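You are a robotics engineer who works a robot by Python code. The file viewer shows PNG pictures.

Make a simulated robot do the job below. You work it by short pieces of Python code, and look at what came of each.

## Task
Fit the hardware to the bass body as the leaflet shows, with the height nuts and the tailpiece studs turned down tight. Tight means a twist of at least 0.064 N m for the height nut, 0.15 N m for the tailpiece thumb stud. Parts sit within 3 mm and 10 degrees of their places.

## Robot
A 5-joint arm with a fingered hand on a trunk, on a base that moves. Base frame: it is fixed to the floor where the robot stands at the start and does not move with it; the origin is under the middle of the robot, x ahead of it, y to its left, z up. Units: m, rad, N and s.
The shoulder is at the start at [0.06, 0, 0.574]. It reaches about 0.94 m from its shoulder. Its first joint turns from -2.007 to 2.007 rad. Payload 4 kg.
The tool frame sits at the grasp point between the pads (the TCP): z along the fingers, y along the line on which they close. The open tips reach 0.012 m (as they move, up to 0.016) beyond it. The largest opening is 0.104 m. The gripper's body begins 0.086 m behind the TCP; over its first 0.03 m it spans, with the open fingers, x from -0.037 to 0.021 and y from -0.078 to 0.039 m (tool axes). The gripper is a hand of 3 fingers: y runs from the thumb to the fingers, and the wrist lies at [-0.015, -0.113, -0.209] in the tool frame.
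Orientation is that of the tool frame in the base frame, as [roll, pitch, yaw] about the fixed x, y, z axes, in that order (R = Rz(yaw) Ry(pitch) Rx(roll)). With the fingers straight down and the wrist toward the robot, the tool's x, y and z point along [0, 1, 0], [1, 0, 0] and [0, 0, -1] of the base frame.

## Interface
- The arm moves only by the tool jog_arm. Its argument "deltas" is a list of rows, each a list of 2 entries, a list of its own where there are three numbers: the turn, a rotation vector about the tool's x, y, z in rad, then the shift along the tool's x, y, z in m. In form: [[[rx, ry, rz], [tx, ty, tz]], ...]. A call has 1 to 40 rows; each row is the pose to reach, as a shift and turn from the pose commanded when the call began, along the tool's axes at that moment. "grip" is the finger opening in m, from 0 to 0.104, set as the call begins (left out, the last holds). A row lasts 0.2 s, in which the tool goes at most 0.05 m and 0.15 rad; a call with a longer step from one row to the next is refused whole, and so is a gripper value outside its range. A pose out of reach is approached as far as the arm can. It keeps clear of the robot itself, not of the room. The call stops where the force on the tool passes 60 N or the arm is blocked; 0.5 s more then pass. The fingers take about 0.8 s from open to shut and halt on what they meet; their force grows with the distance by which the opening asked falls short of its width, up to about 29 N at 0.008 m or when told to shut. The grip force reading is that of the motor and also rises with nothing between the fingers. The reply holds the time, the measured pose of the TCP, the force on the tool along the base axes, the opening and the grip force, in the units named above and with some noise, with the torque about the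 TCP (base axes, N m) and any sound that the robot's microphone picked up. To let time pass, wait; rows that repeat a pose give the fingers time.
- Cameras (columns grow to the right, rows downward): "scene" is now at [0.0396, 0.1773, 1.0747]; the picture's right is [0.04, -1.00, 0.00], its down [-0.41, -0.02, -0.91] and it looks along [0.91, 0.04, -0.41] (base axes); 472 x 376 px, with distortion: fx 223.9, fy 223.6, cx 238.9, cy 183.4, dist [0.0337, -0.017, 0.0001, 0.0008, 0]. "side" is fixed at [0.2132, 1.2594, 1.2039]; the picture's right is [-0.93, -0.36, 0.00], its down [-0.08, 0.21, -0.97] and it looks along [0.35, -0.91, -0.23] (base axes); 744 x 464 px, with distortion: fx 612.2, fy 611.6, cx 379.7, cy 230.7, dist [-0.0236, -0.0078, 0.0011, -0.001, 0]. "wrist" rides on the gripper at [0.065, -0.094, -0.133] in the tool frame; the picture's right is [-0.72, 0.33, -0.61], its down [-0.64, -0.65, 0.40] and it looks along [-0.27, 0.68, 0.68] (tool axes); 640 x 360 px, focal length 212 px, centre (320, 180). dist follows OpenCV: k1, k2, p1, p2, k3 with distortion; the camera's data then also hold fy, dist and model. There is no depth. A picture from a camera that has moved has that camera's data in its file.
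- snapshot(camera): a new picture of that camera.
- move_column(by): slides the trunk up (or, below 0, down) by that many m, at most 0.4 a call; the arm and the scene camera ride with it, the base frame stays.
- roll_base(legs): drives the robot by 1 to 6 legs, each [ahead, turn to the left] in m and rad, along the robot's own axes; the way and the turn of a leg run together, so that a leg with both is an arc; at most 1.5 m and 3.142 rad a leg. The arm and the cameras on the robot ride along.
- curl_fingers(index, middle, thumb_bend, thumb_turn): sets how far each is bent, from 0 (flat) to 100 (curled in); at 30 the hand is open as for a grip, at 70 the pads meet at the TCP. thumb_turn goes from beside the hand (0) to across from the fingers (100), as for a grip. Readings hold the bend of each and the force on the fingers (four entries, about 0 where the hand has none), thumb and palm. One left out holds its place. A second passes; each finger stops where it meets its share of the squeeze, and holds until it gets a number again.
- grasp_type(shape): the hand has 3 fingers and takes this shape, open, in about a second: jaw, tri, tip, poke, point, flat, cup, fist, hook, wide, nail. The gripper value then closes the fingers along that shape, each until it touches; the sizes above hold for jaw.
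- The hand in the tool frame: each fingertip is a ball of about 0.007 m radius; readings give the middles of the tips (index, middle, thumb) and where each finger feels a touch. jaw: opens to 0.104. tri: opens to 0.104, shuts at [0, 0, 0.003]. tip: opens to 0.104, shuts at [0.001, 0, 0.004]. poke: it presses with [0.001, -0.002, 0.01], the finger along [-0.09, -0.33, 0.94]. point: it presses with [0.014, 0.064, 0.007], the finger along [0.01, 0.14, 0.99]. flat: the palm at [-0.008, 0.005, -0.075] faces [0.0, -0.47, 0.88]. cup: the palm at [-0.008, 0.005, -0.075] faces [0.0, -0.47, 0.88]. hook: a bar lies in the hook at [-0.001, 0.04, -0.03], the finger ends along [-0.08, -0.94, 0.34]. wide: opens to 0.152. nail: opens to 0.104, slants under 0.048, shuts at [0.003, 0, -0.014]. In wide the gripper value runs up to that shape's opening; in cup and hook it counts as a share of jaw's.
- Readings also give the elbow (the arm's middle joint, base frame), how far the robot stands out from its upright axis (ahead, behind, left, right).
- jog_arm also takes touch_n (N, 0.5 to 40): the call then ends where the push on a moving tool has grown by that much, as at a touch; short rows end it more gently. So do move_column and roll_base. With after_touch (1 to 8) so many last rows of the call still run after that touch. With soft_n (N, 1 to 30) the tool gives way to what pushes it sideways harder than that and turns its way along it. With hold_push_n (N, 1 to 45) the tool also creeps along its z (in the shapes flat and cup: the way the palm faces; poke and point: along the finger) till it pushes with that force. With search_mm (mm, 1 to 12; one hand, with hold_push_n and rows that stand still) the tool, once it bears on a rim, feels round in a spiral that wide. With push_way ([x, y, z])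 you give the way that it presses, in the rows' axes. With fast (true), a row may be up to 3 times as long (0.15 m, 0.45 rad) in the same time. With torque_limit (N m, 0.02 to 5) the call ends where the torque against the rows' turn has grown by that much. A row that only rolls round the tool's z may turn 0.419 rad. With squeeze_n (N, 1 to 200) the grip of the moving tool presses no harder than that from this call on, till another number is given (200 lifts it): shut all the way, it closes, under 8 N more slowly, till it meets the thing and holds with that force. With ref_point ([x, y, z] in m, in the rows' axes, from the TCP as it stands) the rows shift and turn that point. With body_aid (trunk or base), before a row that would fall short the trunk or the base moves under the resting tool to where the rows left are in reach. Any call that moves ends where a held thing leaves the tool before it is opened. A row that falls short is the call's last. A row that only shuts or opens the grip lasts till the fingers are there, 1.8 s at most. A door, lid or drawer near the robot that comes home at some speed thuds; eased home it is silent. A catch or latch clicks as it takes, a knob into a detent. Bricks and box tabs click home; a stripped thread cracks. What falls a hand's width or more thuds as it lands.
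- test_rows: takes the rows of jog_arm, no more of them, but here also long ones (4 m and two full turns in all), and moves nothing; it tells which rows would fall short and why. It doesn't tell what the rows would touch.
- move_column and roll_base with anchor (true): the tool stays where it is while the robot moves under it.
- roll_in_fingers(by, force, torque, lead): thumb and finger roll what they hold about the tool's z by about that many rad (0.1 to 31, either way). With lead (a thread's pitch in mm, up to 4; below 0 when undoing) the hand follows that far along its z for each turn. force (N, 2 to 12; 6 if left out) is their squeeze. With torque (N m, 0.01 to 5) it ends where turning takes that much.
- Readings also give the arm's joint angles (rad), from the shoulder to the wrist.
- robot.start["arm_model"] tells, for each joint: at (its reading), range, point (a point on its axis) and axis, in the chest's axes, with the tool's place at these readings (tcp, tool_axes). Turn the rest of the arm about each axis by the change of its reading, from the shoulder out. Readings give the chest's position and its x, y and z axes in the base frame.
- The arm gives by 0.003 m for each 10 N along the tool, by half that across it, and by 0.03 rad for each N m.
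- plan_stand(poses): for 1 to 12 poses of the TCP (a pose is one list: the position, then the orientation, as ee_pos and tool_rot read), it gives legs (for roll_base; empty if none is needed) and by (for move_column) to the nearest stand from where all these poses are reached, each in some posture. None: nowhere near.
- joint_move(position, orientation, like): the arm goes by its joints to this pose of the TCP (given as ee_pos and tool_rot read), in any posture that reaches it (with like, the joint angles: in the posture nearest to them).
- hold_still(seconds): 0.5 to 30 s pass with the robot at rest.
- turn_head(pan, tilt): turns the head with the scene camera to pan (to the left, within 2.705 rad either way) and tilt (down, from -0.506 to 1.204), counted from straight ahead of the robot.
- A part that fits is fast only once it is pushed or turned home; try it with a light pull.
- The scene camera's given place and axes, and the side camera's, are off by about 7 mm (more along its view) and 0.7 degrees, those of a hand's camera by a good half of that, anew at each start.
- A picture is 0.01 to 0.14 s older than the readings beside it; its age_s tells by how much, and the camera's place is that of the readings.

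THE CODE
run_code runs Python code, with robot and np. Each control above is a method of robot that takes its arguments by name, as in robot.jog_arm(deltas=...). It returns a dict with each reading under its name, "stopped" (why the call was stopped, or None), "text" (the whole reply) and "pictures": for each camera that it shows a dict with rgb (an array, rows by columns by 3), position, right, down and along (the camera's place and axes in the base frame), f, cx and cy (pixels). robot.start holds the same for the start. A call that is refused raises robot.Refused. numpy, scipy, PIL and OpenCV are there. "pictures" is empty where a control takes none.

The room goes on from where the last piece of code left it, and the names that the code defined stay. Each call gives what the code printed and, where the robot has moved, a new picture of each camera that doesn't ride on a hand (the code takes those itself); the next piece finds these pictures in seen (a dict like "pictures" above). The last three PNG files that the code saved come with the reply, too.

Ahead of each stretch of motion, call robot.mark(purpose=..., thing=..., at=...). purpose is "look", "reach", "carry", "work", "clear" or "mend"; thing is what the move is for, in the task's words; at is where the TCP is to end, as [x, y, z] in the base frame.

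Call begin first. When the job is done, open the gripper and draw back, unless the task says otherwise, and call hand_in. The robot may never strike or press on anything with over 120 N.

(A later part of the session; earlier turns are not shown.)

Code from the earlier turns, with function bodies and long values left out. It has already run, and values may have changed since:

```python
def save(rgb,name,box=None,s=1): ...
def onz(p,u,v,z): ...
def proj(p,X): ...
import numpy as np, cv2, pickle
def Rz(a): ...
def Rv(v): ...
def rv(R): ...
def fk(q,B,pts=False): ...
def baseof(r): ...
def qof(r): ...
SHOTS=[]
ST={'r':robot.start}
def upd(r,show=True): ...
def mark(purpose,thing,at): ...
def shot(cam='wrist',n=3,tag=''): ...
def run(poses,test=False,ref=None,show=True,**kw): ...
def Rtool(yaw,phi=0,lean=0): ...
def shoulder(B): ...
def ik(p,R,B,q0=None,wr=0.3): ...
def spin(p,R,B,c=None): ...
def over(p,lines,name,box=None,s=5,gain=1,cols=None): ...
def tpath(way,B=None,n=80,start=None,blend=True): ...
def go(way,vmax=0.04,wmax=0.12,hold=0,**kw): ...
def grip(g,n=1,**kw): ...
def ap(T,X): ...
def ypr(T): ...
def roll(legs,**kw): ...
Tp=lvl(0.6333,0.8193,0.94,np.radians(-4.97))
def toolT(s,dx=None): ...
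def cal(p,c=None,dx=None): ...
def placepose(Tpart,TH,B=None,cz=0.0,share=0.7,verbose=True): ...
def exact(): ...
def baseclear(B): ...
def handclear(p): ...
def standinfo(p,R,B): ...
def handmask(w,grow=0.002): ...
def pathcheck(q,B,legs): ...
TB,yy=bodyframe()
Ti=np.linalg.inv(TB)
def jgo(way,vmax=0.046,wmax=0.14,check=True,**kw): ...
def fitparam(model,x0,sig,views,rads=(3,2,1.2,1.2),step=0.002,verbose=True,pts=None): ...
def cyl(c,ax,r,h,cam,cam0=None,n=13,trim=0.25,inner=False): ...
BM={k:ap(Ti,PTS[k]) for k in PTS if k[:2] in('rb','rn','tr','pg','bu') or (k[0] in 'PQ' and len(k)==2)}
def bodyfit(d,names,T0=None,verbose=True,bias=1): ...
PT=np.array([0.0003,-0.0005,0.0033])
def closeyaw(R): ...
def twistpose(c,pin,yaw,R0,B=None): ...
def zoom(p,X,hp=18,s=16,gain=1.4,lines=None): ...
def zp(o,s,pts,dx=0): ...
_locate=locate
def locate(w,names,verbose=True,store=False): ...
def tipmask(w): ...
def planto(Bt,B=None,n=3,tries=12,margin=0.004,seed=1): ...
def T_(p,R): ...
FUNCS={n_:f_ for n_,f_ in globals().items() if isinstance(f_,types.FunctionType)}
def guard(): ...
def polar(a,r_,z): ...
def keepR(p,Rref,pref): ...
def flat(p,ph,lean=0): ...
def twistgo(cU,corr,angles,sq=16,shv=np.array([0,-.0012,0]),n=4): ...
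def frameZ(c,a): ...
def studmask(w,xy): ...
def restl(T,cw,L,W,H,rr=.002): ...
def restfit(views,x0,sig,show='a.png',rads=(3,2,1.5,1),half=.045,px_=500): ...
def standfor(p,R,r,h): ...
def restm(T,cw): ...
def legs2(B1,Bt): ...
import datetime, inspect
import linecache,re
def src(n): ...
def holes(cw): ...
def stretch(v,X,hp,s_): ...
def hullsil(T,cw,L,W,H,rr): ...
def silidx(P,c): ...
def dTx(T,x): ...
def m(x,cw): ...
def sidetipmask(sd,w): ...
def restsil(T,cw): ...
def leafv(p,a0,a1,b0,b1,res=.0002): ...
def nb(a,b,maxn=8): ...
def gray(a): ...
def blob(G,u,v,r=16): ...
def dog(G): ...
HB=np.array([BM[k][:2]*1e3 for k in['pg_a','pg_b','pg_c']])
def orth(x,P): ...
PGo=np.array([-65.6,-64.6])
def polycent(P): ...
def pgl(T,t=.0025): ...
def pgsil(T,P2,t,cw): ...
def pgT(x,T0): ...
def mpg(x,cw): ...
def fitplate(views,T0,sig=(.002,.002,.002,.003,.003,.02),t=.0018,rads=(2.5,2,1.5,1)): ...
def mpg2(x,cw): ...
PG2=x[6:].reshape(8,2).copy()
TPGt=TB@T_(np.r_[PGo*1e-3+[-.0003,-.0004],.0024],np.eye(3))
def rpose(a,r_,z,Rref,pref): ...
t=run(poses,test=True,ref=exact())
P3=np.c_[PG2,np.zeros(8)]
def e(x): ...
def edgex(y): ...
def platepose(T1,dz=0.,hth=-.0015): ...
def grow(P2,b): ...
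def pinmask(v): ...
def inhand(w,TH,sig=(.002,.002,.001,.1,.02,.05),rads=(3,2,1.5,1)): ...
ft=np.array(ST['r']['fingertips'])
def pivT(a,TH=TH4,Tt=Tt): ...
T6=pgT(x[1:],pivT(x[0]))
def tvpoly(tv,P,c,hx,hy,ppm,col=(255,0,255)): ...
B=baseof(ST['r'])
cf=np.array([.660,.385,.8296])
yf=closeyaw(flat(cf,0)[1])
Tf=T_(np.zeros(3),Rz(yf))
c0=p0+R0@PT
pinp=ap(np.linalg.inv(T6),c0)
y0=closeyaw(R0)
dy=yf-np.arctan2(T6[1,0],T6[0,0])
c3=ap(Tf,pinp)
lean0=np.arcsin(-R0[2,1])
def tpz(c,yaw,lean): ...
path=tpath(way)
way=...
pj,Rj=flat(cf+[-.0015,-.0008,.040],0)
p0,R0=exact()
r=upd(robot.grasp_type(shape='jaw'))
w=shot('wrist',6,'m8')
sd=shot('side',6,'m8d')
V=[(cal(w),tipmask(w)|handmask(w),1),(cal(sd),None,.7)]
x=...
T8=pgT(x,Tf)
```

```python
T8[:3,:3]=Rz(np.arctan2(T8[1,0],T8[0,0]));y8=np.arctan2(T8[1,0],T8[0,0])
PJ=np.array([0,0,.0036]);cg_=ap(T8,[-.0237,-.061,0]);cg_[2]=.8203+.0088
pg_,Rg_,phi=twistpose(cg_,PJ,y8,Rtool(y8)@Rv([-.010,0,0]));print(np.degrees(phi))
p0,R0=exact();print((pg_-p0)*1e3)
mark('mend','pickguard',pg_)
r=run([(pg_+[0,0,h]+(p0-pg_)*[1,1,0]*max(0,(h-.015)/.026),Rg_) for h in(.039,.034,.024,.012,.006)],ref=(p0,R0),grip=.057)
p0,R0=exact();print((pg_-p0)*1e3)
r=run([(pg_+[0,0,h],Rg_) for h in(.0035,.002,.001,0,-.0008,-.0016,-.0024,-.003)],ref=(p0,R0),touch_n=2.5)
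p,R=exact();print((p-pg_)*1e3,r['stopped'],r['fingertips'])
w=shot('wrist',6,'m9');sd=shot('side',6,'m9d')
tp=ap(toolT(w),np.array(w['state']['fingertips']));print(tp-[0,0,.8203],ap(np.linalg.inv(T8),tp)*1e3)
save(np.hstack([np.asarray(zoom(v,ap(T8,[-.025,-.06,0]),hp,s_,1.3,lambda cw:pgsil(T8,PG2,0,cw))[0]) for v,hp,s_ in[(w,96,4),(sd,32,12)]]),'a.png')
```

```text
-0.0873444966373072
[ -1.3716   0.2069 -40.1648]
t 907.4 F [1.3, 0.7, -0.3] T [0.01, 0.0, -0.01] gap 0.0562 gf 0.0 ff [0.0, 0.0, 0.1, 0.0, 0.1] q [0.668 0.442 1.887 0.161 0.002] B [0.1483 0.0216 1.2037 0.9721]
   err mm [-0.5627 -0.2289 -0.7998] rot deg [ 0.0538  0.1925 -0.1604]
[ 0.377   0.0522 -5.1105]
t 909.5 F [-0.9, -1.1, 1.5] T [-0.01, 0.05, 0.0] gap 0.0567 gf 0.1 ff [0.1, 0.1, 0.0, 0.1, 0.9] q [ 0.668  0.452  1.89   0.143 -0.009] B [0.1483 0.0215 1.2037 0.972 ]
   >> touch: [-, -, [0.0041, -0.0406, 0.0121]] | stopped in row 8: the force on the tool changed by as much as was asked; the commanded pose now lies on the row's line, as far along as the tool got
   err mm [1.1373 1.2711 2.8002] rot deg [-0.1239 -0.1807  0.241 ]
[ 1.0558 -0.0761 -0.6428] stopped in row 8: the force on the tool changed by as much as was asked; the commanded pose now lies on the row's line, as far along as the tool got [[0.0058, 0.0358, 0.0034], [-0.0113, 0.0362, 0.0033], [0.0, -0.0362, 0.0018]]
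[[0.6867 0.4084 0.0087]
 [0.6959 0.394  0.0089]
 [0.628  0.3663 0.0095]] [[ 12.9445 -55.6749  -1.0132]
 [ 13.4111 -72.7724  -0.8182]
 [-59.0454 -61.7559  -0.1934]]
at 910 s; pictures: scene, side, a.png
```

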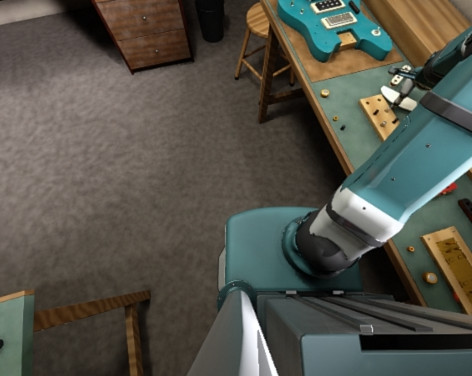

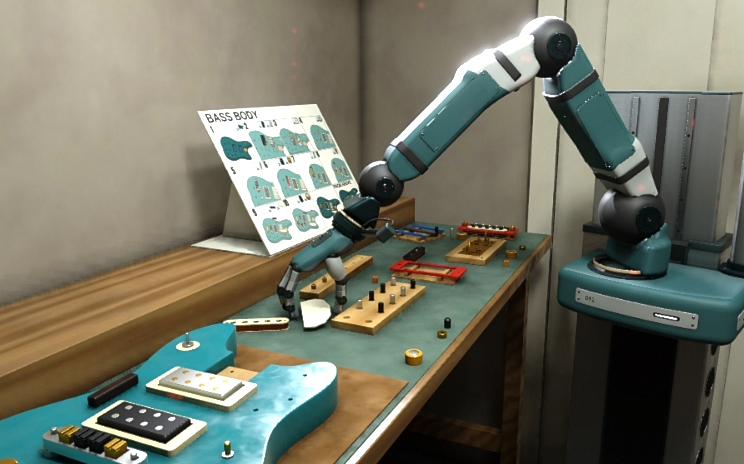

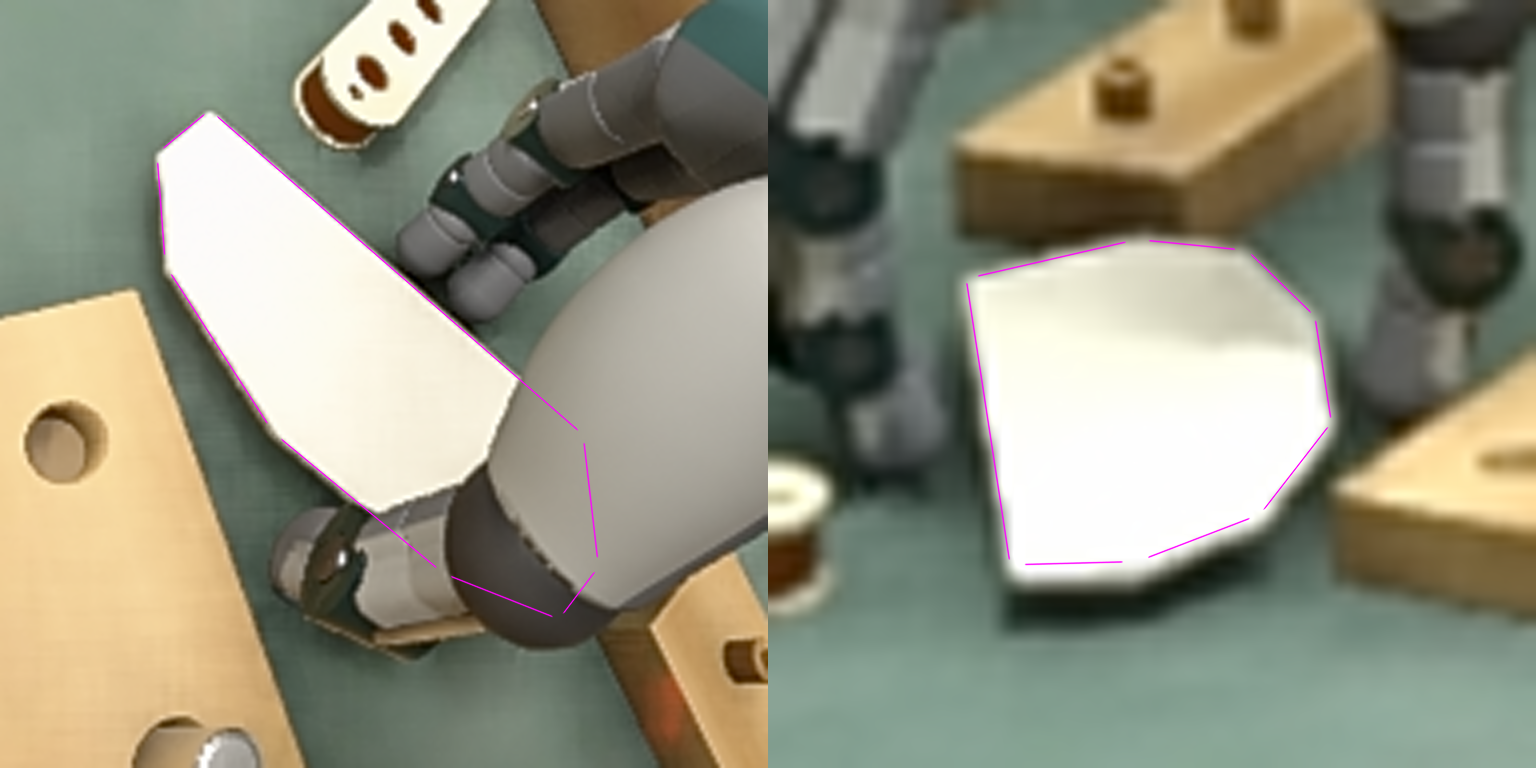

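```python
r=grip(0,n=3,squeeze_n=7)
w=shot('wrist',4,'m10')
Tg=fitplate([w],T8,t=0.,sig=(.002,.002,.0003,.003,.003,.03))
print(ap(np.linalg.inv(Tg)@toolT(w),np.array(w['state']['fingertips']))*1e3)
THp=np.linalg.inv(toolT(w))@Tg
p0,R0=exact()
mark('carry','pickguard',ap(TPGt,[-.0237,-.061,.003]))
r=run([(p0+[0,0,z],R0) for z in(.002,.007,.013,.016)],ref=(p0,R0))
print(r['touch'],r['fingertips'])
w2=shot('wrist',4,'m11')
TH11=inhand(w2,THp,sig=(.001,.001,.0005,.05,.02,.03))
save(np.hstack([np.asarray(zoom(v,ap(toolT(v),[0.015,0,0]),96,4,1.,lambda cw:pgsil(toolT(v)@THp,PG2,0,cw))[0]) for v in(w,w2)]),'a.png')
```

```text
t 910.8 F [-0.2, 0.0, 1.5] T [0.01, 0.08, 0.04] gap 0.0437 gf 6.5 ff [3.5, 2.1, 0.0, 0.1, 6.8] q [ 0.668  0.452  1.89   0.143 -0.009] B [0.1483 0.0215 1.2037 0.9721]
   >> mean force: [0.12, -0.11, 1.05] | touch: [[0.0062, 0.0235, 0.0036], [-0.0109, 0.0228, 0.0034], [0.0004, -0.0276, 0.0048]]
   tips [[0.0067, 0.0277, 0.0038], [-0.0114, 0.0277, 0.0049], [-0.0007, -0.0318, 0.0039]] ff [3.5, 2.1, 0.0, 0.1, 6.8, 0.0]
   n 61 med px 0.08 x [-0.08 -0.32  0.09 -0.21 -0.51 -7.28] +- [0.29 0.14 0.28 2.87 2.74 4.69]
[[  5.1934 -54.5352  -1.4449]
 [  5.409  -72.6393  -2.4527]
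 [-54.215  -62.6079  -2.1472]]
t 911.9 F [0.3, 0.8, 0.6] T [0.02, 0.01, -0.02] gap 0.0436 gf 7.2 ff [3.8, 2.4, 0.0, 0.0, 6.2] q [ 0.668  0.424  1.881  0.178 -0.009] B [0.1483 0.0216 1.2037 0.9721]
   >> touch: [[0.0058, 0.0231, 0.0042], [-0.0113, 0.0226, 0.0041], [0.0005, -0.0256, 0.0031]]
   err mm [-0.0504 -0.6124 -0.0286] rot deg [ 0.0545 -0.056   0.0126]
[[0.0058, 0.0231, 0.0042], [-0.0113, 0.0226, 0.0041], [0.0005, -0.0256, 0.0031]] [[0.0067, 0.0277, 0.0038], [-0.0114, 0.0277, 0.0049], [-0.0007, -0.0318, 0.0039]]
   n 62 med px 0.12 x [  0.38  -0.03   0.16   4.73 -37.02  -5.  ] +- [ 0.42  0.21  0.44 17.37 12.7  15.16]
   tips in plate [[5.0, -54.5, -1.5], [-54.3, -62.9, 0.0]] ypr [30.14 -2.27  0.25]
at 912 s; pictures: scene, side, a.png
```

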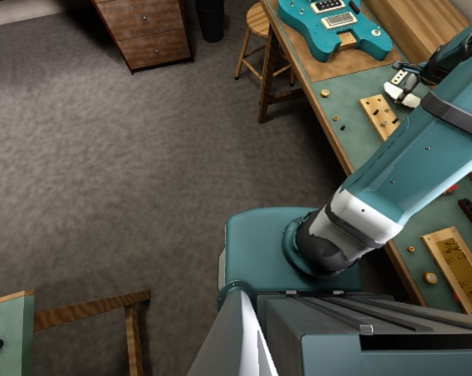

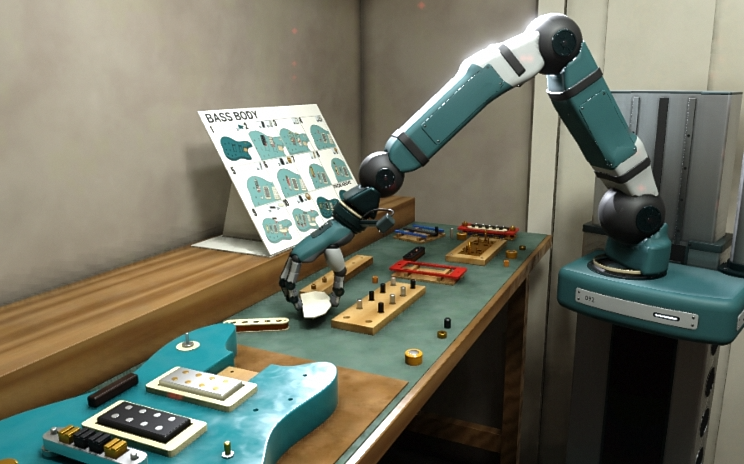

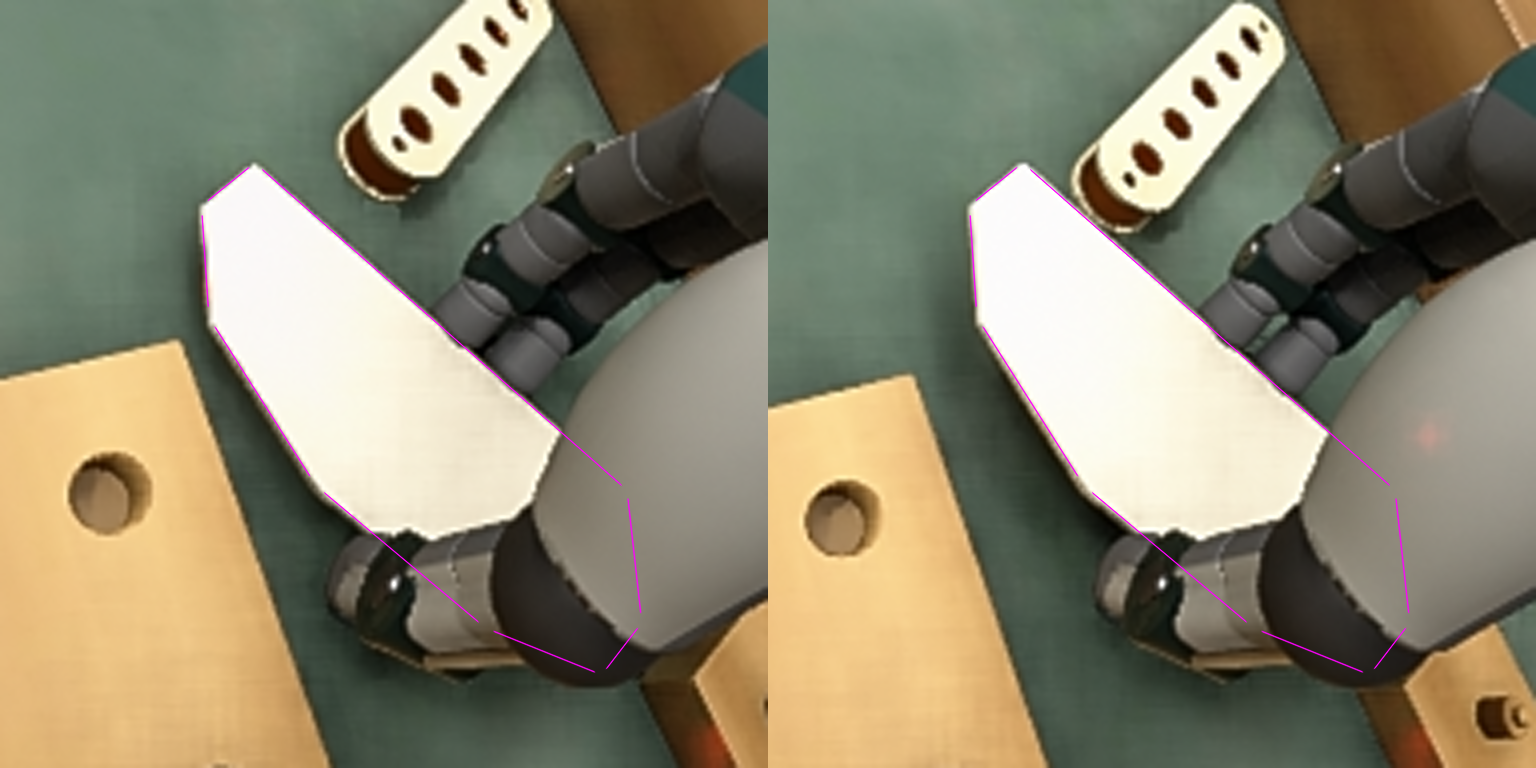

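```python
S={s['tag']:s for s in SHOTS}
THp=inhand(S['m11'],THp,sig=(.0005,.0005,.0004,.02,.012,.02))
Tt=TPGt@np.linalg.inv(THp);pt_,Rt_=Tt[:3,3],Tt[:3,:3]
B=baseof(ST['r']);s2=shoulder(B)
for r_ in(.38,.39,.40,.41):
    b=standfor(pt_,Rt_,r_,1.12);sh=shoulder(b);print(r_,b.round(3),round(float(baseclear(b)),3),np.round(standinfo(pt_,Rt_,b),3),[np.linalg.norm(np.array(X_)-sh).round(3) for X_ in(pt_[:2],(.437,.357),(.45,.495),(.512,.886),(.722,.64))])
Bt=standfor(pt_,Rt_,.395,1.12)
qt=ik(*spin(pt_+[0,0,.058],Rt_,Bt)[:2],Bt)[0];print(qt)
pe,Re=fk(qt,B);print(pe,handclear(pe))
legs=planto(Bt,B,margin=.004);c,P=pathcheck(qt,B,legs);print(c,P[::3].round(3).tolist())
```

```text
n 62 med px 0.16 x [  0.21  -0.07   0.27  -6.39 -23.75 -14.03] +- [ 0.31  0.17  0.32 11.12  8.42  9.92]
   tips in plate [[5.7, -54.4, -2.2], [-53.6, -63.3, -1.5]] ypr [29.63 -1.52 -0.38]
0.38 [0.02  0.644 1.12  0.972] 0.202 [1.142 0.395] [np.float64(0.491), np.float64(0.519), np.float64(0.452), np.float64(0.503), np.float64(0.678)]
0.39 [0.01  0.644 1.12  0.972] 0.212 [1.142 0.404] [np.float64(0.501), np.float64(0.526), np.float64(0.461), np.float64(0.512), np.float64(0.688)]
0.4 [-0.     0.644  1.12   0.972] 0.222 [1.142 0.414] [np.float64(0.511), np.float64(0.534), np.float64(0.47), np.float64(0.521), np.float64(0.698)]
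0.41 [-0.01   0.644  1.12   0.972] 0.232 [1.142 0.424] [np.float64(0.521), np.float64(0.542), np.float64(0.479), np.float64(0.53), np.float64(0.708)]
[1.1416 0.126  2.0366 0.346  0.003 ]
[0.6738 0.1241 0.9266] 0.02545152208267039
   legs [[0.002, 0.49], [0.634, 0.214], [0.004, -0.787]] cost 1.34
0.03323109982509216 [[0.668, 0.15, 0.927], [0.644, 0.225, 0.927], [0.609, 0.296, 0.927], [0.564, 0.361, 0.927], [0.512, 0.575, 0.927], [0.447, 0.785, 0.927], [0.368, 0.99, 0.927], [0.4, 1.001, 0.927], [0.473, 0.9, 0.927], [0.521, 0.784, 0.927]]
at 912 s; pictures: none, as the robot has not moved
```

```python
Bt=standfor(pt_,Rt_,.42,1.12)
qt=ik(*spin(pt_+[0,0,.058],Rt_,Bt)[:2],Bt)[0]
pe,Re=fk(qt,B);print(pe,handclear(pe))
p0,R0=exact();a0=np.degrees(np.arctan2(*(p0[:2]-s2)[::-1]));a1=np.degrees(np.arctan2(*(pe[:2]-s2)[::-1]))
pe2=polar(a1,.52,pe[2]);Re2=spin(pe2,keepR(pe2,Re,pe),B)[1]
way=[rpose(a0-1,.572,.885,R0,p0),rpose(a0-10,.54,.92,R0,p0),(pe2,Re2)]
mark('carry','pickguard',pt_)
r=jgo(way,vmax=.032,wmax=.10)
print(r['finger_gap'],r['stopped'])
if r['stopped'] is None and r['finger_gap']>.04:
    B=baseof(ST['r']);legs=planto(Bt,B,margin=.004);c,P=pathcheck(qof(ST['r']),B,legs);print(c,P[::3].round(3).tolist())
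    r=roll(legs.tolist())
    B=baseof(ST['r']);s2=shoulder(B);print(B,Bt)
w=shot('wrist',6,'g5');sd=shot('side',6,'g5d')
save(over(w,pgsil(toolT(w)@THp,PG2,0,cal(w)['position']),None,None,2),'a.png')
```

```text
[0.6987 0.1257 0.9266] 0.0006315018949506063
   path clear 0.012 min z 0.848
t 915.0 F [-0.4, 0.0, 0.3] T [0.05, -0.02, -0.01] gap 0.0423 gf 6.9 ff [3.8, 2.7, 0.0, 0.0, 6.4] q [1.141 0.162 1.988 0.361 0.003] B [0.1485 0.0216 1.2037 0.9721]
   >> touch: [[0.0064, 0.022, 0.0037], [-0.0117, 0.023, 0.0036], [-0.001, -0.025, 0.0028]]
   at [0.6875 0.1257 0.9272] err mm [-0.1535  1.068   0.5453] deg [-0.0258  0.1594  0.06  ]
0.0423 None
   legs [[0.001, 0.489], [0.642, 0.29], [0.005, -0.863]] cost 1.40
0.01986357816288338 [[0.682, 0.152, 0.927], [0.657, 0.228, 0.927], [0.621, 0.301, 0.927], [0.576, 0.367, 0.927], [0.512, 0.593, 0.927], [0.43, 0.813, 0.927], [0.328, 1.024, 0.927], [0.363, 1.033, 0.927], [0.451, 0.923, 0.927], [0.507, 0.795, 0.927]]
t 922.2 F [0.6, 0.3, -1.3] T [0.01, -0.02, -0.03] gap 0.0417 gf 6.6 ff [4.1, 2.0, 0.0, 0.0, 6.2] q [1.14  0.162 1.988 0.361 0.003] B [-0.0225  0.6339  1.1307  0.9715]
   >> touch: [[0.0047, 0.0233, 0.0038], [-0.011, 0.0239, 0.0037], [-0.0003, -0.0245, 0.0031]]
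   base err mm [ -2.351  -10.5065] deg 0.6141850133559468 tcp [0.5234 0.697  0.9266]
[-0.0225  0.6339  1.1307  0.9715] [-0.0201  0.6444  1.12    0.9721]
at 922 s; pictures: scene, side, a.png
```

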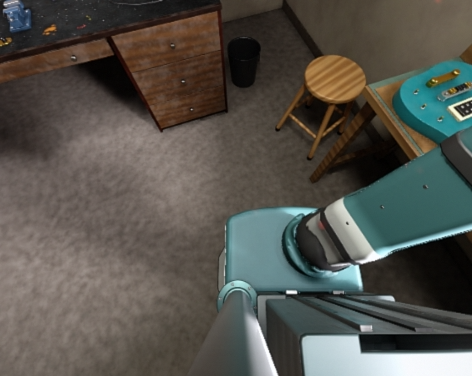

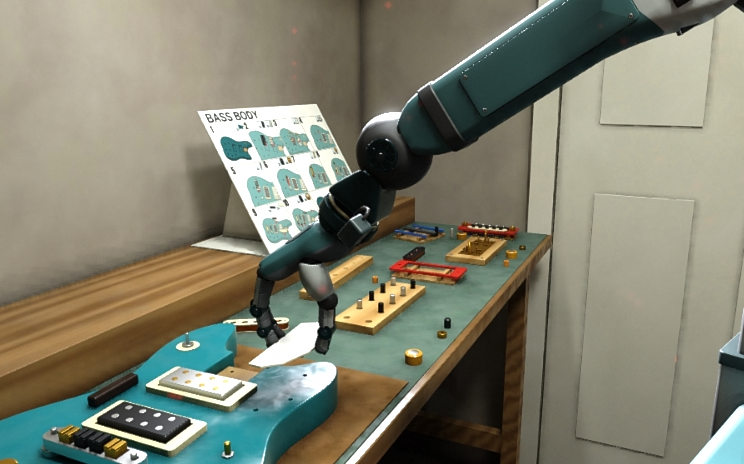

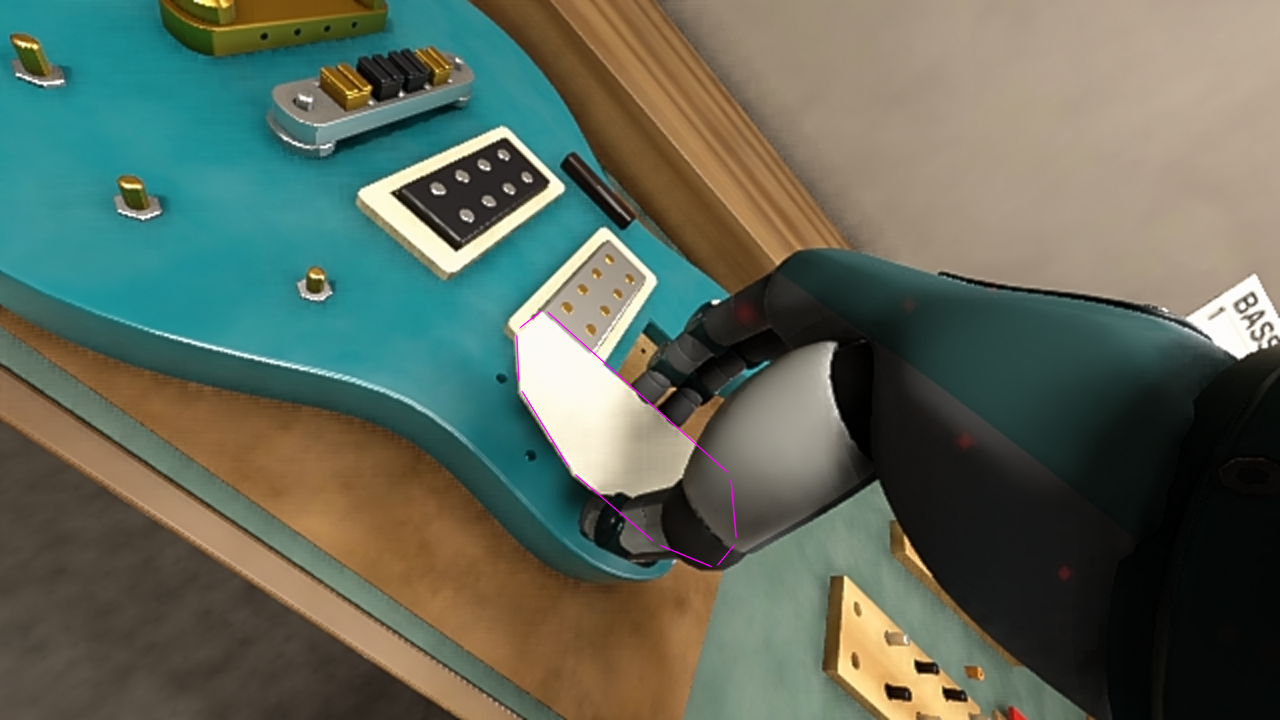

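```python
w=shot('wrist',8,'g6');sd=shot('side',12,'g6d')
Tb=bodyfit(sd,['pg_a','pg_b','pg_c'])
Tb=bodyfit(sd,['pg_a','pg_b','pg_c','P0','P1','P2','P3','P4','P5','P6','P7'])
print(src('setbody'))
locate(w,['pg_a','pg_b','Q0','Q1','Q2','Q4','Q5','Q6'])
w['dx']=np.zeros(6)
t=np.linspace(0,2*np.pi,17)
def pgholes(T): return [ap(T,BM[k]+.0025*np.c_[np.cos(t),np.sin(t),0*t]) for k in['pg_a','pg_b','pg_c']]
Tp=toolT(w)@THp
V=[(cal(w),tipmask(w)|handmask(w),1),(cal(sd),None,.7)]
x=fitparam(lambda x,cw:pgsil(pgT(x,Tp),PG2,0 if np.linalg.norm(cw-cal(sd)['position'])>.1 else .0015,cw),np.zeros(6),[.002,.002,.002,.02,.02,.03],V,rads=(2.5,2,1.5,1),step=.002);Tp2=pgT(x,Tp)
print(ypr(Tp2[:3,:3]),ap(np.linalg.inv(Tp2)@toolT(w),np.array(w['state']['fingertips']))*1e3)
save(np.hstack([np.asarray(zoom(v,ap(Tp2,[-.025,-.05,-.025]),hp,s_,1.,lambda cw:pgsil(Tp2,PG2,0,cw)+pgholes(TB))[0]) for v,hp,s_ in[(w,76,5),(sd,54,7)]]and[np.asarray(zoom(v,ap(Tp2,[-.025,-.05,-.025]),hp,s_,1.,lambda cw:pgsil(Tp2,PG2,0,cw)+pgholes(TB))[0])[:756] for v,hp,s_ in[(w,76,5),(sd,54,7)]]),'a.png')
```

```text
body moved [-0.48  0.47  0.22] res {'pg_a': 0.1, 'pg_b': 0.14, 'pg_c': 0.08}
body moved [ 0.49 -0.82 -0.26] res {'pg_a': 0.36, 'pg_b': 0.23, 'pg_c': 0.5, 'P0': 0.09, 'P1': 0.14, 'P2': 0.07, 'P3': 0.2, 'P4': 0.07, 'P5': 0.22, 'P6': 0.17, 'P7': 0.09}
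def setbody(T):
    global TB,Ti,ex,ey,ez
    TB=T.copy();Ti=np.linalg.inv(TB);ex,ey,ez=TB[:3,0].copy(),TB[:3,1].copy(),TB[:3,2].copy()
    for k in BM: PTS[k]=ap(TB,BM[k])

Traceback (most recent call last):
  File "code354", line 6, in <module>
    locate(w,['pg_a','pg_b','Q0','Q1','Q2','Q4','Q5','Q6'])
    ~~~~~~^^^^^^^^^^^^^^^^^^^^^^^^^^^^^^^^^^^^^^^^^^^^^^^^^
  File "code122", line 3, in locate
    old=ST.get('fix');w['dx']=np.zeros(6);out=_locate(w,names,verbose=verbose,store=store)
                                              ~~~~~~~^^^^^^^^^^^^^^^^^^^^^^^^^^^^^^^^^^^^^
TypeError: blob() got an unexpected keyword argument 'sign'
at 922 s; pictures: none, as the robot has not moved
```

```python
guard()
locate(w,['pg_a','pg_b','Q0','Q1','Q2','Q4','Q5','Q6'])
locate(w,['pg_a','pg_b']);dxw=w['dx'].copy()
tt=np.linspace(0,2*np.pi,17)
def pgholes(T): return [ap(T,BM[k]+.0025*np.c_[np.cos(tt),np.sin(tt),0*tt]) for k in['pg_a','pg_b','pg_c']]
Tp=toolT(w)@THp
V=[(cal(w),tipmask(w)|handmask(w),1),(cal(sd),None,.7)]
x=fitparam(lambda x,cw:pgsil(pgT(x,Tp),PG2,0 if np.linalg.norm(cw-cal(sd)['position'])>.1 else .0015,cw),np.zeros(6),[.002,.002,.002,.02,.02,.03],V,rads=(2.5,2,1.5,1),step=.002);Tp2=pgT(x,Tp)
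print(ypr(Tp2[:3,:3]),ap(np.linalg.inv(Tp2)@toolT(w),np.array(w['state']['fingertips']))*1e3)
save(np.hstack([np.asarray(zoom(v,ap(Tp2,[-.025,-.05,-.025]),hp,s_,1.,lambda cw:pgsil(Tp2,PG2,0,cw)+pgholes(TB))[0])[:756] for v,hp,s_ in[(w,76,5),(sd,54,7)]]),'a.png')
```

```text
restored res
restored tp
restored vs
restored tv
Traceback (most recent call last):
  File "code355", line 3, in <module>
    locate(w,['pg_a','pg_b','Q0','Q1','Q2','Q4','Q5','Q6'])
    ~~~~~~^^^^^^^^^^^^^^^^^^^^^^^^^^^^^^^^^^^^^^^^^^^^^^^^^
  File "code122", line 3, in locate
    old=ST.get('fix');w['dx']=np.zeros(6);out=_locate(w,names,verbose=verbose,store=store)
                                              ~~~~~~~^^^^^^^^^^^^^^^^^^^^^^^^^^^^^^^^^^^^^
TypeError: blob() got an unexpected keyword argument 'sign'
at 922 s; pictures: none, as the robot has not moved
```

```python
print(src('guard'))
import gc,types,dis
c=[o for o in gc.get_objects() if isinstance(o,types.FunctionType) and o.__name__=='blob'];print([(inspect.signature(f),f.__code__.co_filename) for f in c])
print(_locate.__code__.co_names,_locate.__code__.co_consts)
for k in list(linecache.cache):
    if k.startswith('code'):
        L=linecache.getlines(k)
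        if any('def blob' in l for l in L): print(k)
```

```text
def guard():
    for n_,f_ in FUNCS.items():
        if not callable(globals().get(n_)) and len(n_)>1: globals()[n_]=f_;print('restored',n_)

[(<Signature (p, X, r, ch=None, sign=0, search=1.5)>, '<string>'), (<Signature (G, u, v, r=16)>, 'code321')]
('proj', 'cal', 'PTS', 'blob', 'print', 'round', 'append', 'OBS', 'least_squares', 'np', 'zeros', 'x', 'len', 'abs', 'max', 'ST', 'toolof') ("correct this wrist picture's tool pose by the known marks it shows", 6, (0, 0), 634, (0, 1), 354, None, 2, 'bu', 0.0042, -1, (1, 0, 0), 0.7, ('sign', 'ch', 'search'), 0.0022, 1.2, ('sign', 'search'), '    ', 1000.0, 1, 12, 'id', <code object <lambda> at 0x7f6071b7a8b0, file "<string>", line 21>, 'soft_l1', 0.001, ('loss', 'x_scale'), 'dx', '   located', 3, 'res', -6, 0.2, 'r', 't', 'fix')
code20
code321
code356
at 922 s; pictures: none, as the robot has not moved
```

```python
blob=[f for f in c if f.__code__.co_filename=='<string>'][0]
print([n_ for n_,f_ in FUNCS.items() if globals().get(n_) is not f_])
locate(w,['pg_a','pg_b','Q0','Q1','Q2','Q4','Q5','Q6'])
locate(w,['pg_a','pg_b']);dxw=w['dx'].copy()
tt=np.linspace(0,2*np.pi,17)
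def pgholes(T): return [ap(T,BM[k]+.0025*np.c_[np.cos(tt),np.sin(tt),0*tt]) for k in['pg_a','pg_b','pg_c']]
Tp=toolT(w)@THp
V=[(cal(w),tipmask(w)|handmask(w),1),(cal(sd),None,.7)]
x=fitparam(lambda x,cw:pgsil(pgT(x,Tp),PG2,0 if np.linalg.norm(cw-cal(sd)['position'])>.1 else .0015,cw),np.zeros(6),[.002,.002,.002,.02,.02,.03],V,rads=(2.5,2,1.5,1),step=.002);Tp2=pgT(x,Tp)
print(ypr(Tp2[:3,:3]),ap(np.linalg.inv(Tp2)@toolT(w),np.array(w['state']['fingertips']))*1e3)
save(np.hstack([np.asarray(zoom(v,ap(Tp2,[-.025,-.05,-.025]),hp,s_,1.,lambda cw:pgsil(Tp2,PG2,0,cw)+pgholes(TB))[0])[:756] for v,hp,s_ in[(w,76,5),(sd,54,7)]]),'a.png')
```

```text
['gray', 'pivot']
     pg_a [-0.5  0.4] 44
     pg_b [-0.1 -0.5] 33
     Q0 [ 0.  -0.2] 34
     Q1 [-0.1 -0.1] 39
     Q2 [0.1 0. ] 37
     Q4 [ 0.8 -0.3] 39
     Q5 [0.4 0.1] 32
     Q6 [0.2 0.4] 35
   located 8 dx [-0.07  0.47  0.52] res 0.49
     pg_a [-0.5  0.4] 44
     pg_b [-0.1 -0.5] 33
   located 2 dx [0.02 0.3  0.16] res 0.52
   n 162 med px 0.17 x [ -1.31  -0.33  -1.   -15.69   6.96  12.89] +- [0.29 0.15 0.27 4.08 4.9  5.68]
[-1.4341  0.5597 -0.8743] [[  5.4496 -55.9288  -1.8184]
 [  6.5457 -72.1914  -3.405 ]
 [-52.4776 -61.8654  -1.1824]]
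at 922 s; pictures: a.png
```

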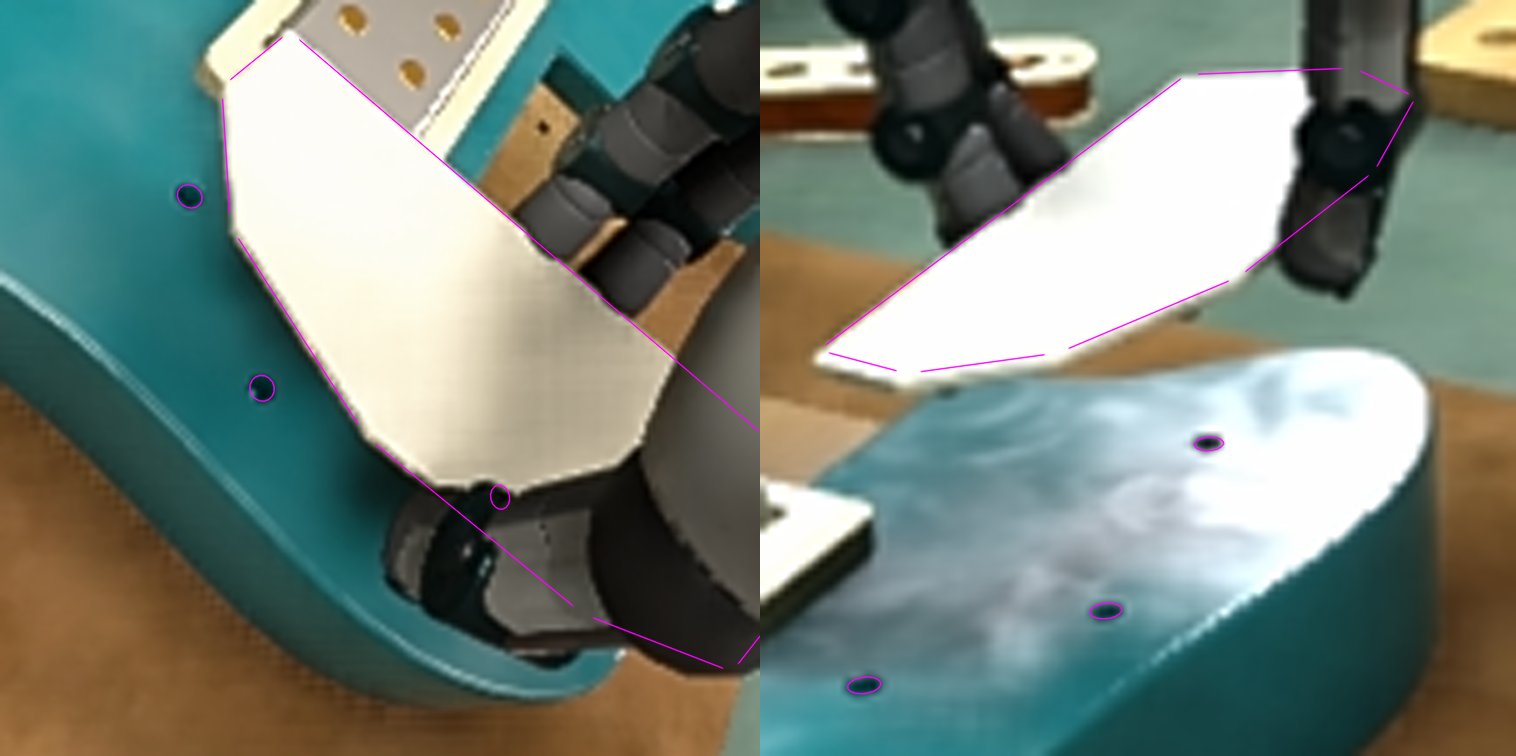

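```python
gray=FUNCS['gray']
PEG=np.c_[HB*1e-3-PGo*1e-3+[.0003,.0004],np.full(3,-.0094)];print(PEG*1e3)
out=[]
for i in(0,1):
    im,o=stretch(sd,ap(Tp2,PEG[i]+[0,0,.002]),12,30)
    ls=cyl(ap(Tp2,PEG[i]+[0,0,.007]),Tp2[:3,2],.0018,.007,cal(sd)['position'])[1:]+pgsil(Tp2,PG2,.0023,cal(sd)['position'])
    for l in ls:
        uv=(proj(cal(sd),l)-o+.5)*30-.5;cv2.polylines(im,[uv.round().astype(np.int32)],False,(255,0,255),1)
    out.append(im)
save(np.hstack(out),'a.png')
```

```text
[[ -14.1316  -13.2926   -9.4   ]
 [ -36.1602  -47.351    -9.4   ]
 [ -22.2092 -103.396    -9.4   ]]
at 922 s; pictures: a.png
```

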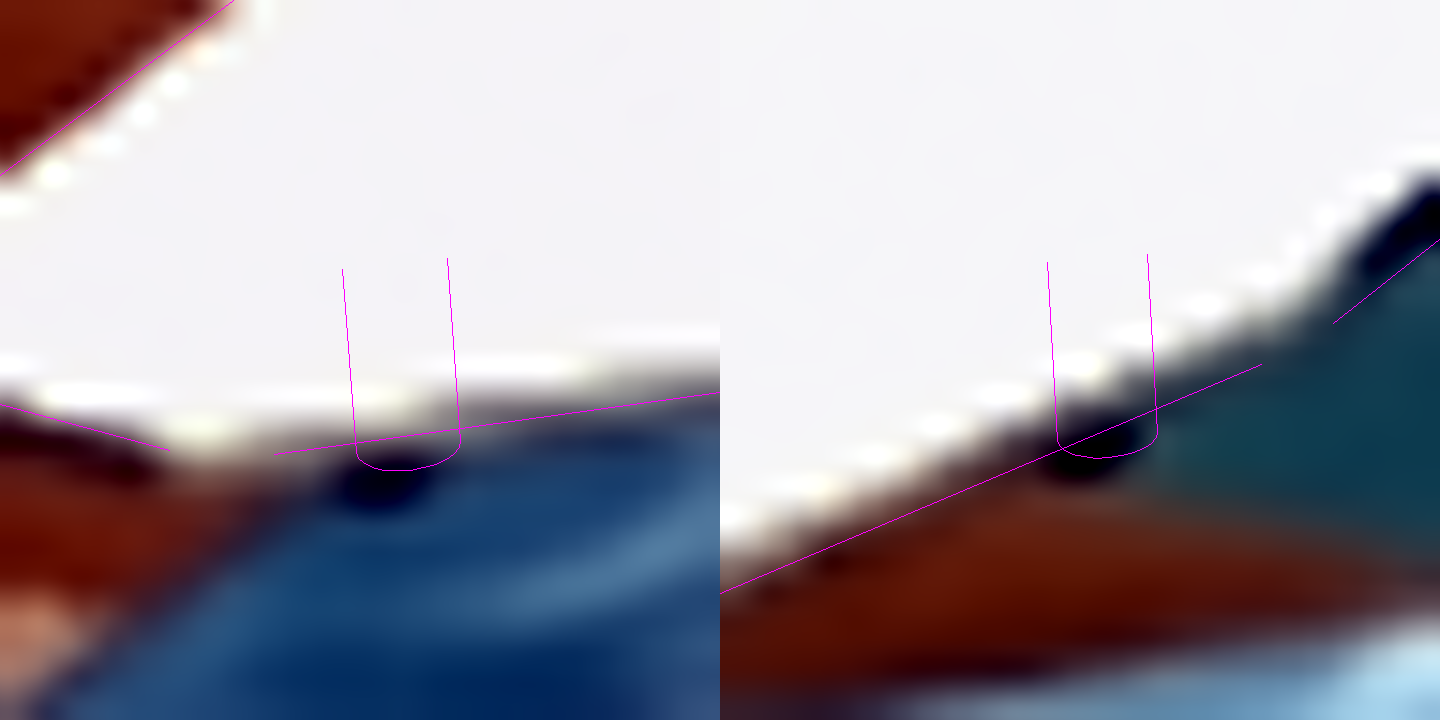

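```python
PEG[:,:2]+=[.0002,.0005];PEG[:,2]=-.0096
V0b=(HB*1e-3-PEG[:,:2]).mean(0);print(V0b*1e3)
TPGt=TB@T_(np.r_[V0b,.0024],np.eye(3))
ST.pop('fix',None)
p0,R0=exact();THw=np.linalg.inv(T_(p0,R0))@Tp2
THp=np.linalg.inv(toolT(w))@Tp2
D=T_(np.array([-.0237,-.056,0]),np.eye(3))
Th=TPGt.copy();Th[2,3]+=.0072+.0045
p1,R1=placepose(Th@D,THw@D,share=.9)[:2]
print((p1-p0)*1e3,(ap(Ti@T_(p1,R1)@THw,PEG)*1e3).round(1))
mark('carry','pickguard',p1-[0,0,.005])
r=run([(p0+(p1-p0)*k,Rv(rv(R1@R0.T)*k[0])@R0) for k in np.array([[.25,.25,.1],[.65,.65,.35],[.95,.95,.65],[1,1,.88],[1,1,.97],[1,1,1]])],ref=(p0,R0))
p,R=exact();print('err',(p-p1)*1e3)
w=shot('wrist',8,'g7');sd=shot('side',12,'g7d')
def platecheck(w,sd,TH,loc=True,T0=None,sig=(.002,.002,.002,.01,.01,.015),wmask=None):
    if loc:
        locate(w,['Q0','Q1','Q2','Q4','Q5','Q6'],verbose=False);print('   dx',(w['dx'][:3]*1e3).round(2))
    Tp=toolT(w)@TH if T0 is None else T0
    V=[(cal(w),tipmask(w)|handmask(w),1),(cal(sd),sidemask(sd,w),.7)]
    x=fitparam(lambda x,cw:pgsil(pgT(x,Tp),PG2,0 if np.linalg.norm(cw-cal(sd)['position'])>.1 else .0015,cw),np.zeros(6),list(sig),V,rads=(2.5,2,1.5,1),step=.002);T=pgT(x,Tp)
    print('   pegs - holes',((ap(Ti@T,PEG)-np.c_[HB*1e-3,np.zeros(3)])*1e3).round(2).tolist(),'ypr',ypr((Ti@T)[:3,:3]).round(2))
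    save(np.hstack([np.asarray(zoom(v,ap(T,[-.025,-.05,0]),hp,s_,1.,lambda cw:pgsil(T,PG2,0,cw)+pgholes(TB))[0])[:756] for v,hp,s_ in[(w,76,5),(sd,54,7)]]),'a.png')
    return T
def sidemask(sd,w):
    H,W=sd['rgb'].shape[:2];M=np.zeros((H,W),np.uint8);Tt=toolT(w);pc=cal(sd)
    for c in np.array(w['state']['fingertips']):
        for k in np.linspace(0,1,12):
            X=ap(Tt,c+k*np.array([0,np.sign(c[1])*.008,-.045]));u=proj(pc,X)[0];cv2.circle(M,tuple(int(round(t)) for t in u),int(.0105*pc['f']/np.linalg.norm(X-pc['position'])+.5),1,-1)
    return M>0
print('   by joints',((ap(Ti@T_(p,R)@THw,PEG)-np.c_[HB*1e-3,np.zeros(3)])*1e3).round(2).tolist())
T7=platecheck(w,sd,THp)
```

```text
[-66.1 -65.5]
   tilt 0.34 yaw 0.05 deg left
[ 13.642    5.147  -46.2415] [[ -80.1  -78.2    4.8]
 [-102.1 -112.3    4.6]
 [ -88.1 -168.3    4.2]]
t 923.8 F [-0.8, 0.2, -0.3] T [0.02, 0.01, 0.0] gap 0.0415 gf 7.2 ff [4.3, 2.3, 0.0, 0.0, 6.7] q [1.134 0.265 2.002 0.237 0.035] B [-0.0226  0.6338  1.1317  0.9715]
   >> touch: [[0.006, 0.0229, 0.0032], [-0.0112, 0.023, 0.0039], [0.0002, -0.025, 0.0036]]
   err mm [ 1.2565 -0.5374 -0.5635] rot deg [-0.2328  0.168   0.2318]
err [0.9875 0.3854 0.0563]
   by joints [[0.67, 0.5, 4.66], [0.86, 0.38, 4.62], [1.16, 0.46, 4.39]]
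   located 6 dx [-1.06 -0.45  0.38] res 1.02
   dx [-1.06 -0.45  0.38]
   n 127 med px 0.10 x [-0.38  0.43 -0.1   1.45  0.73 11.39] +- [0.26 0.14 0.26 4.11 4.72 5.19]
   pegs - holes [[-0.3, -0.3, 4.33], [0.28, -0.67, 4.25], [1.21, -0.42, 3.93]] ypr [0.96 0.23 0.27]
at 924 s; pictures: scene, side, a.png
```

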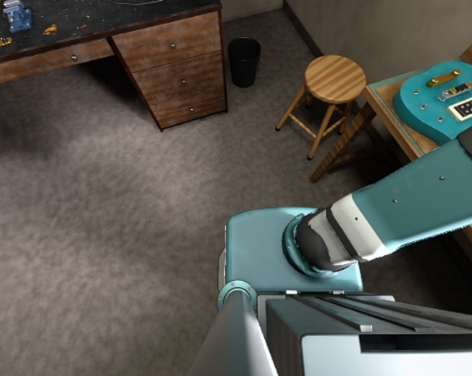

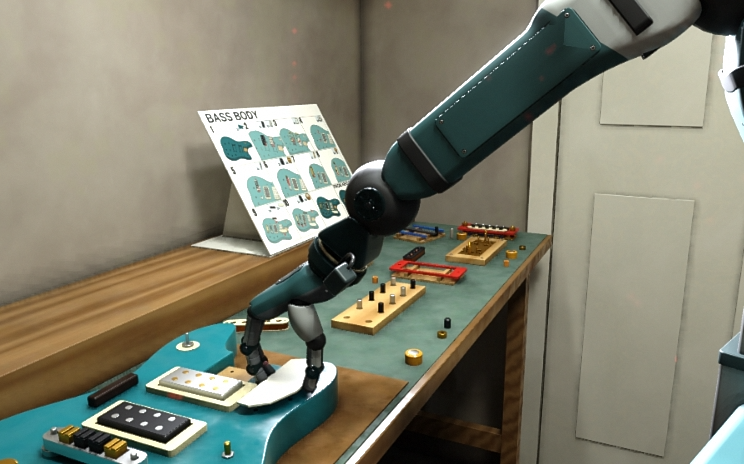

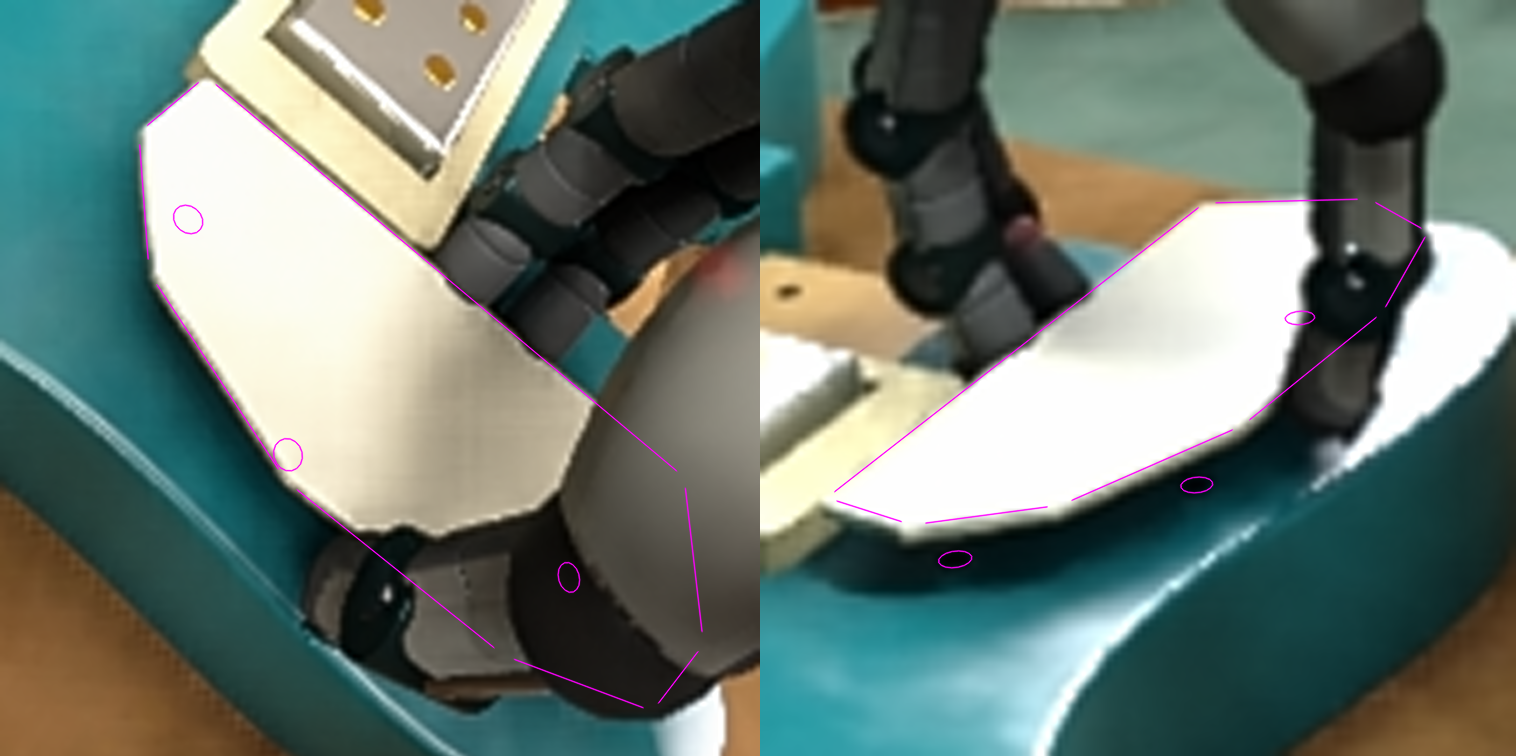

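```python
S={s['tag']:s for s in SHOTS}
u,v=proj(cal(w),ap(T7,[-.025,-.05,0]))[0];o=(int(u)-76,int(v)-76)
for px in[(432,250),(205,42)]: print('ring corner',(ap(Ti,onz(cal(w),*zp(o,5,[px])[0],TB[2,3]+.008))*1e3).round(1))
print({k:(BM[k]*1e3).round(1).tolist() for k in['rn_nl','rn_nr','Q0','Q4']})
print('tips',(ap(Ti@toolT(w),np.array(w['state']['fingertips']))*1e3).round(1))
def ringmask(v):
    M=np.zeros(v['rgb'].shape[:2],np.uint8)
    for z in(0,.009):
        P=np.array([[-.059,-.056,z],[-.059,-.116,z],[.059,-.116,z],[.059,-.056,z]]);cv2.fillPoly(M,[proj(cal(v),ap(TB,P)).round().astype(np.int32)],1)
    return M>0
for tg in['g6','g7']:
    w_,d_=S[tg],S[tg+'d'];Tp=toolT(w_)@THp
    for nm,V in[('wrist',[(cal(w_),tipmask(w_)|handmask(w_)|ringmask(w_),1)]),('side',[(cal(d_),sidemask(d_,w_)|ringmask(d_),1)]),('both',[(cal(w_),tipmask(w_)|handmask(w_)|ringmask(w_),1),(cal(d_),sidemask(d_,w_)|ringmask(d_),1)])]:
        x=fitparam(lambda x,cw:pgsil(pgT(x,Tp),PG2,0 if np.linalg.norm(cw-cal(d_)['position'])>.1 else .0012,cw),np.zeros(6),[.001,.001,.0006,.008,.008,.02],V,rads=(2.5,2,1.5,1),step=.002,verbose=False);T=pgT(x,Tp)
        print(tg,nm,'x',(x*1e3).round(1),'pegs - holes',((ap(Ti@T,PEG)-np.c_[HB*1e-3,np.zeros(3)])*1e3).round(1).tolist(),'ypr',ypr((Ti@T)[:3,:3]).round(2))
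```

```text
ring corner [ -58.1 -114.6    8. ]
ring corner [-56.  -61.8   8. ]
{'rn_nl': [-53.2, -68.1, 0.1], 'rn_nr': [-53.1, -108.3, 0.0], 'Q0': [29.2, -97.3, 14.4], 'Q4': [29.0, -79.2, 14.2]}
tips [[ -60.2 -121.4   11.6]
 [ -59.3 -138.2   10.4]
 [-118.3 -128.2   12.8]]
g6 wrist x [-0.4 -0.2  0.1 -2.  -5.   3.8] pegs - holes [[-14.9, -6.1, 50.0], [-13.9, -6.7, 50.7], [-12.4, -6.3, 51.6]] ypr [ 1.62  0.28 -0.99]
g6 side x [ 0.3  0.7 -0.5 -2.6 13.8  4.1] pegs - holes [[-14.5, -5.2, 49.6], [-13.5, -5.8, 50.8], [-11.9, -5.4, 51.4]] ypr [ 1.61  1.36 -1.02]
g6 both x [-0.   0.4 -0.2 -2.9  5.1  1.9] pegs - holes [[-14.7, -5.5, 49.8], [-13.8, -6.1, 50.7], [-12.3, -5.7, 51.5]] ypr [ 1.5   0.85 -1.04]
g7 wrist x [-0.3  0.3  0.1 -0.2 -3.5  5.8] pegs - holes [[-0.3, -0.3, 4.5], [0.1, -0.6, 4.3], [0.7, -0.4, 4.2]] ypr [ 0.65 -0.02  0.17]
g7 side x [-0.1  0.4 -0.4  0.4 -0.3 12.1] pegs - holes [[-0.0, -0.3, 4.1], [0.6, -0.7, 4.0], [1.5, -0.4, 3.7]] ypr [1.01 0.17 0.22]
g7 both x [-0.3  0.4 -0.3  0.8 -1.7 12.1] pegs - holes [[-0.2, -0.3, 4.1], [0.4, -0.7, 4.0], [1.4, -0.5, 3.8]] ypr [1.   0.09 0.23]
at 924 s; pictures: none, as the robot has not moved
```

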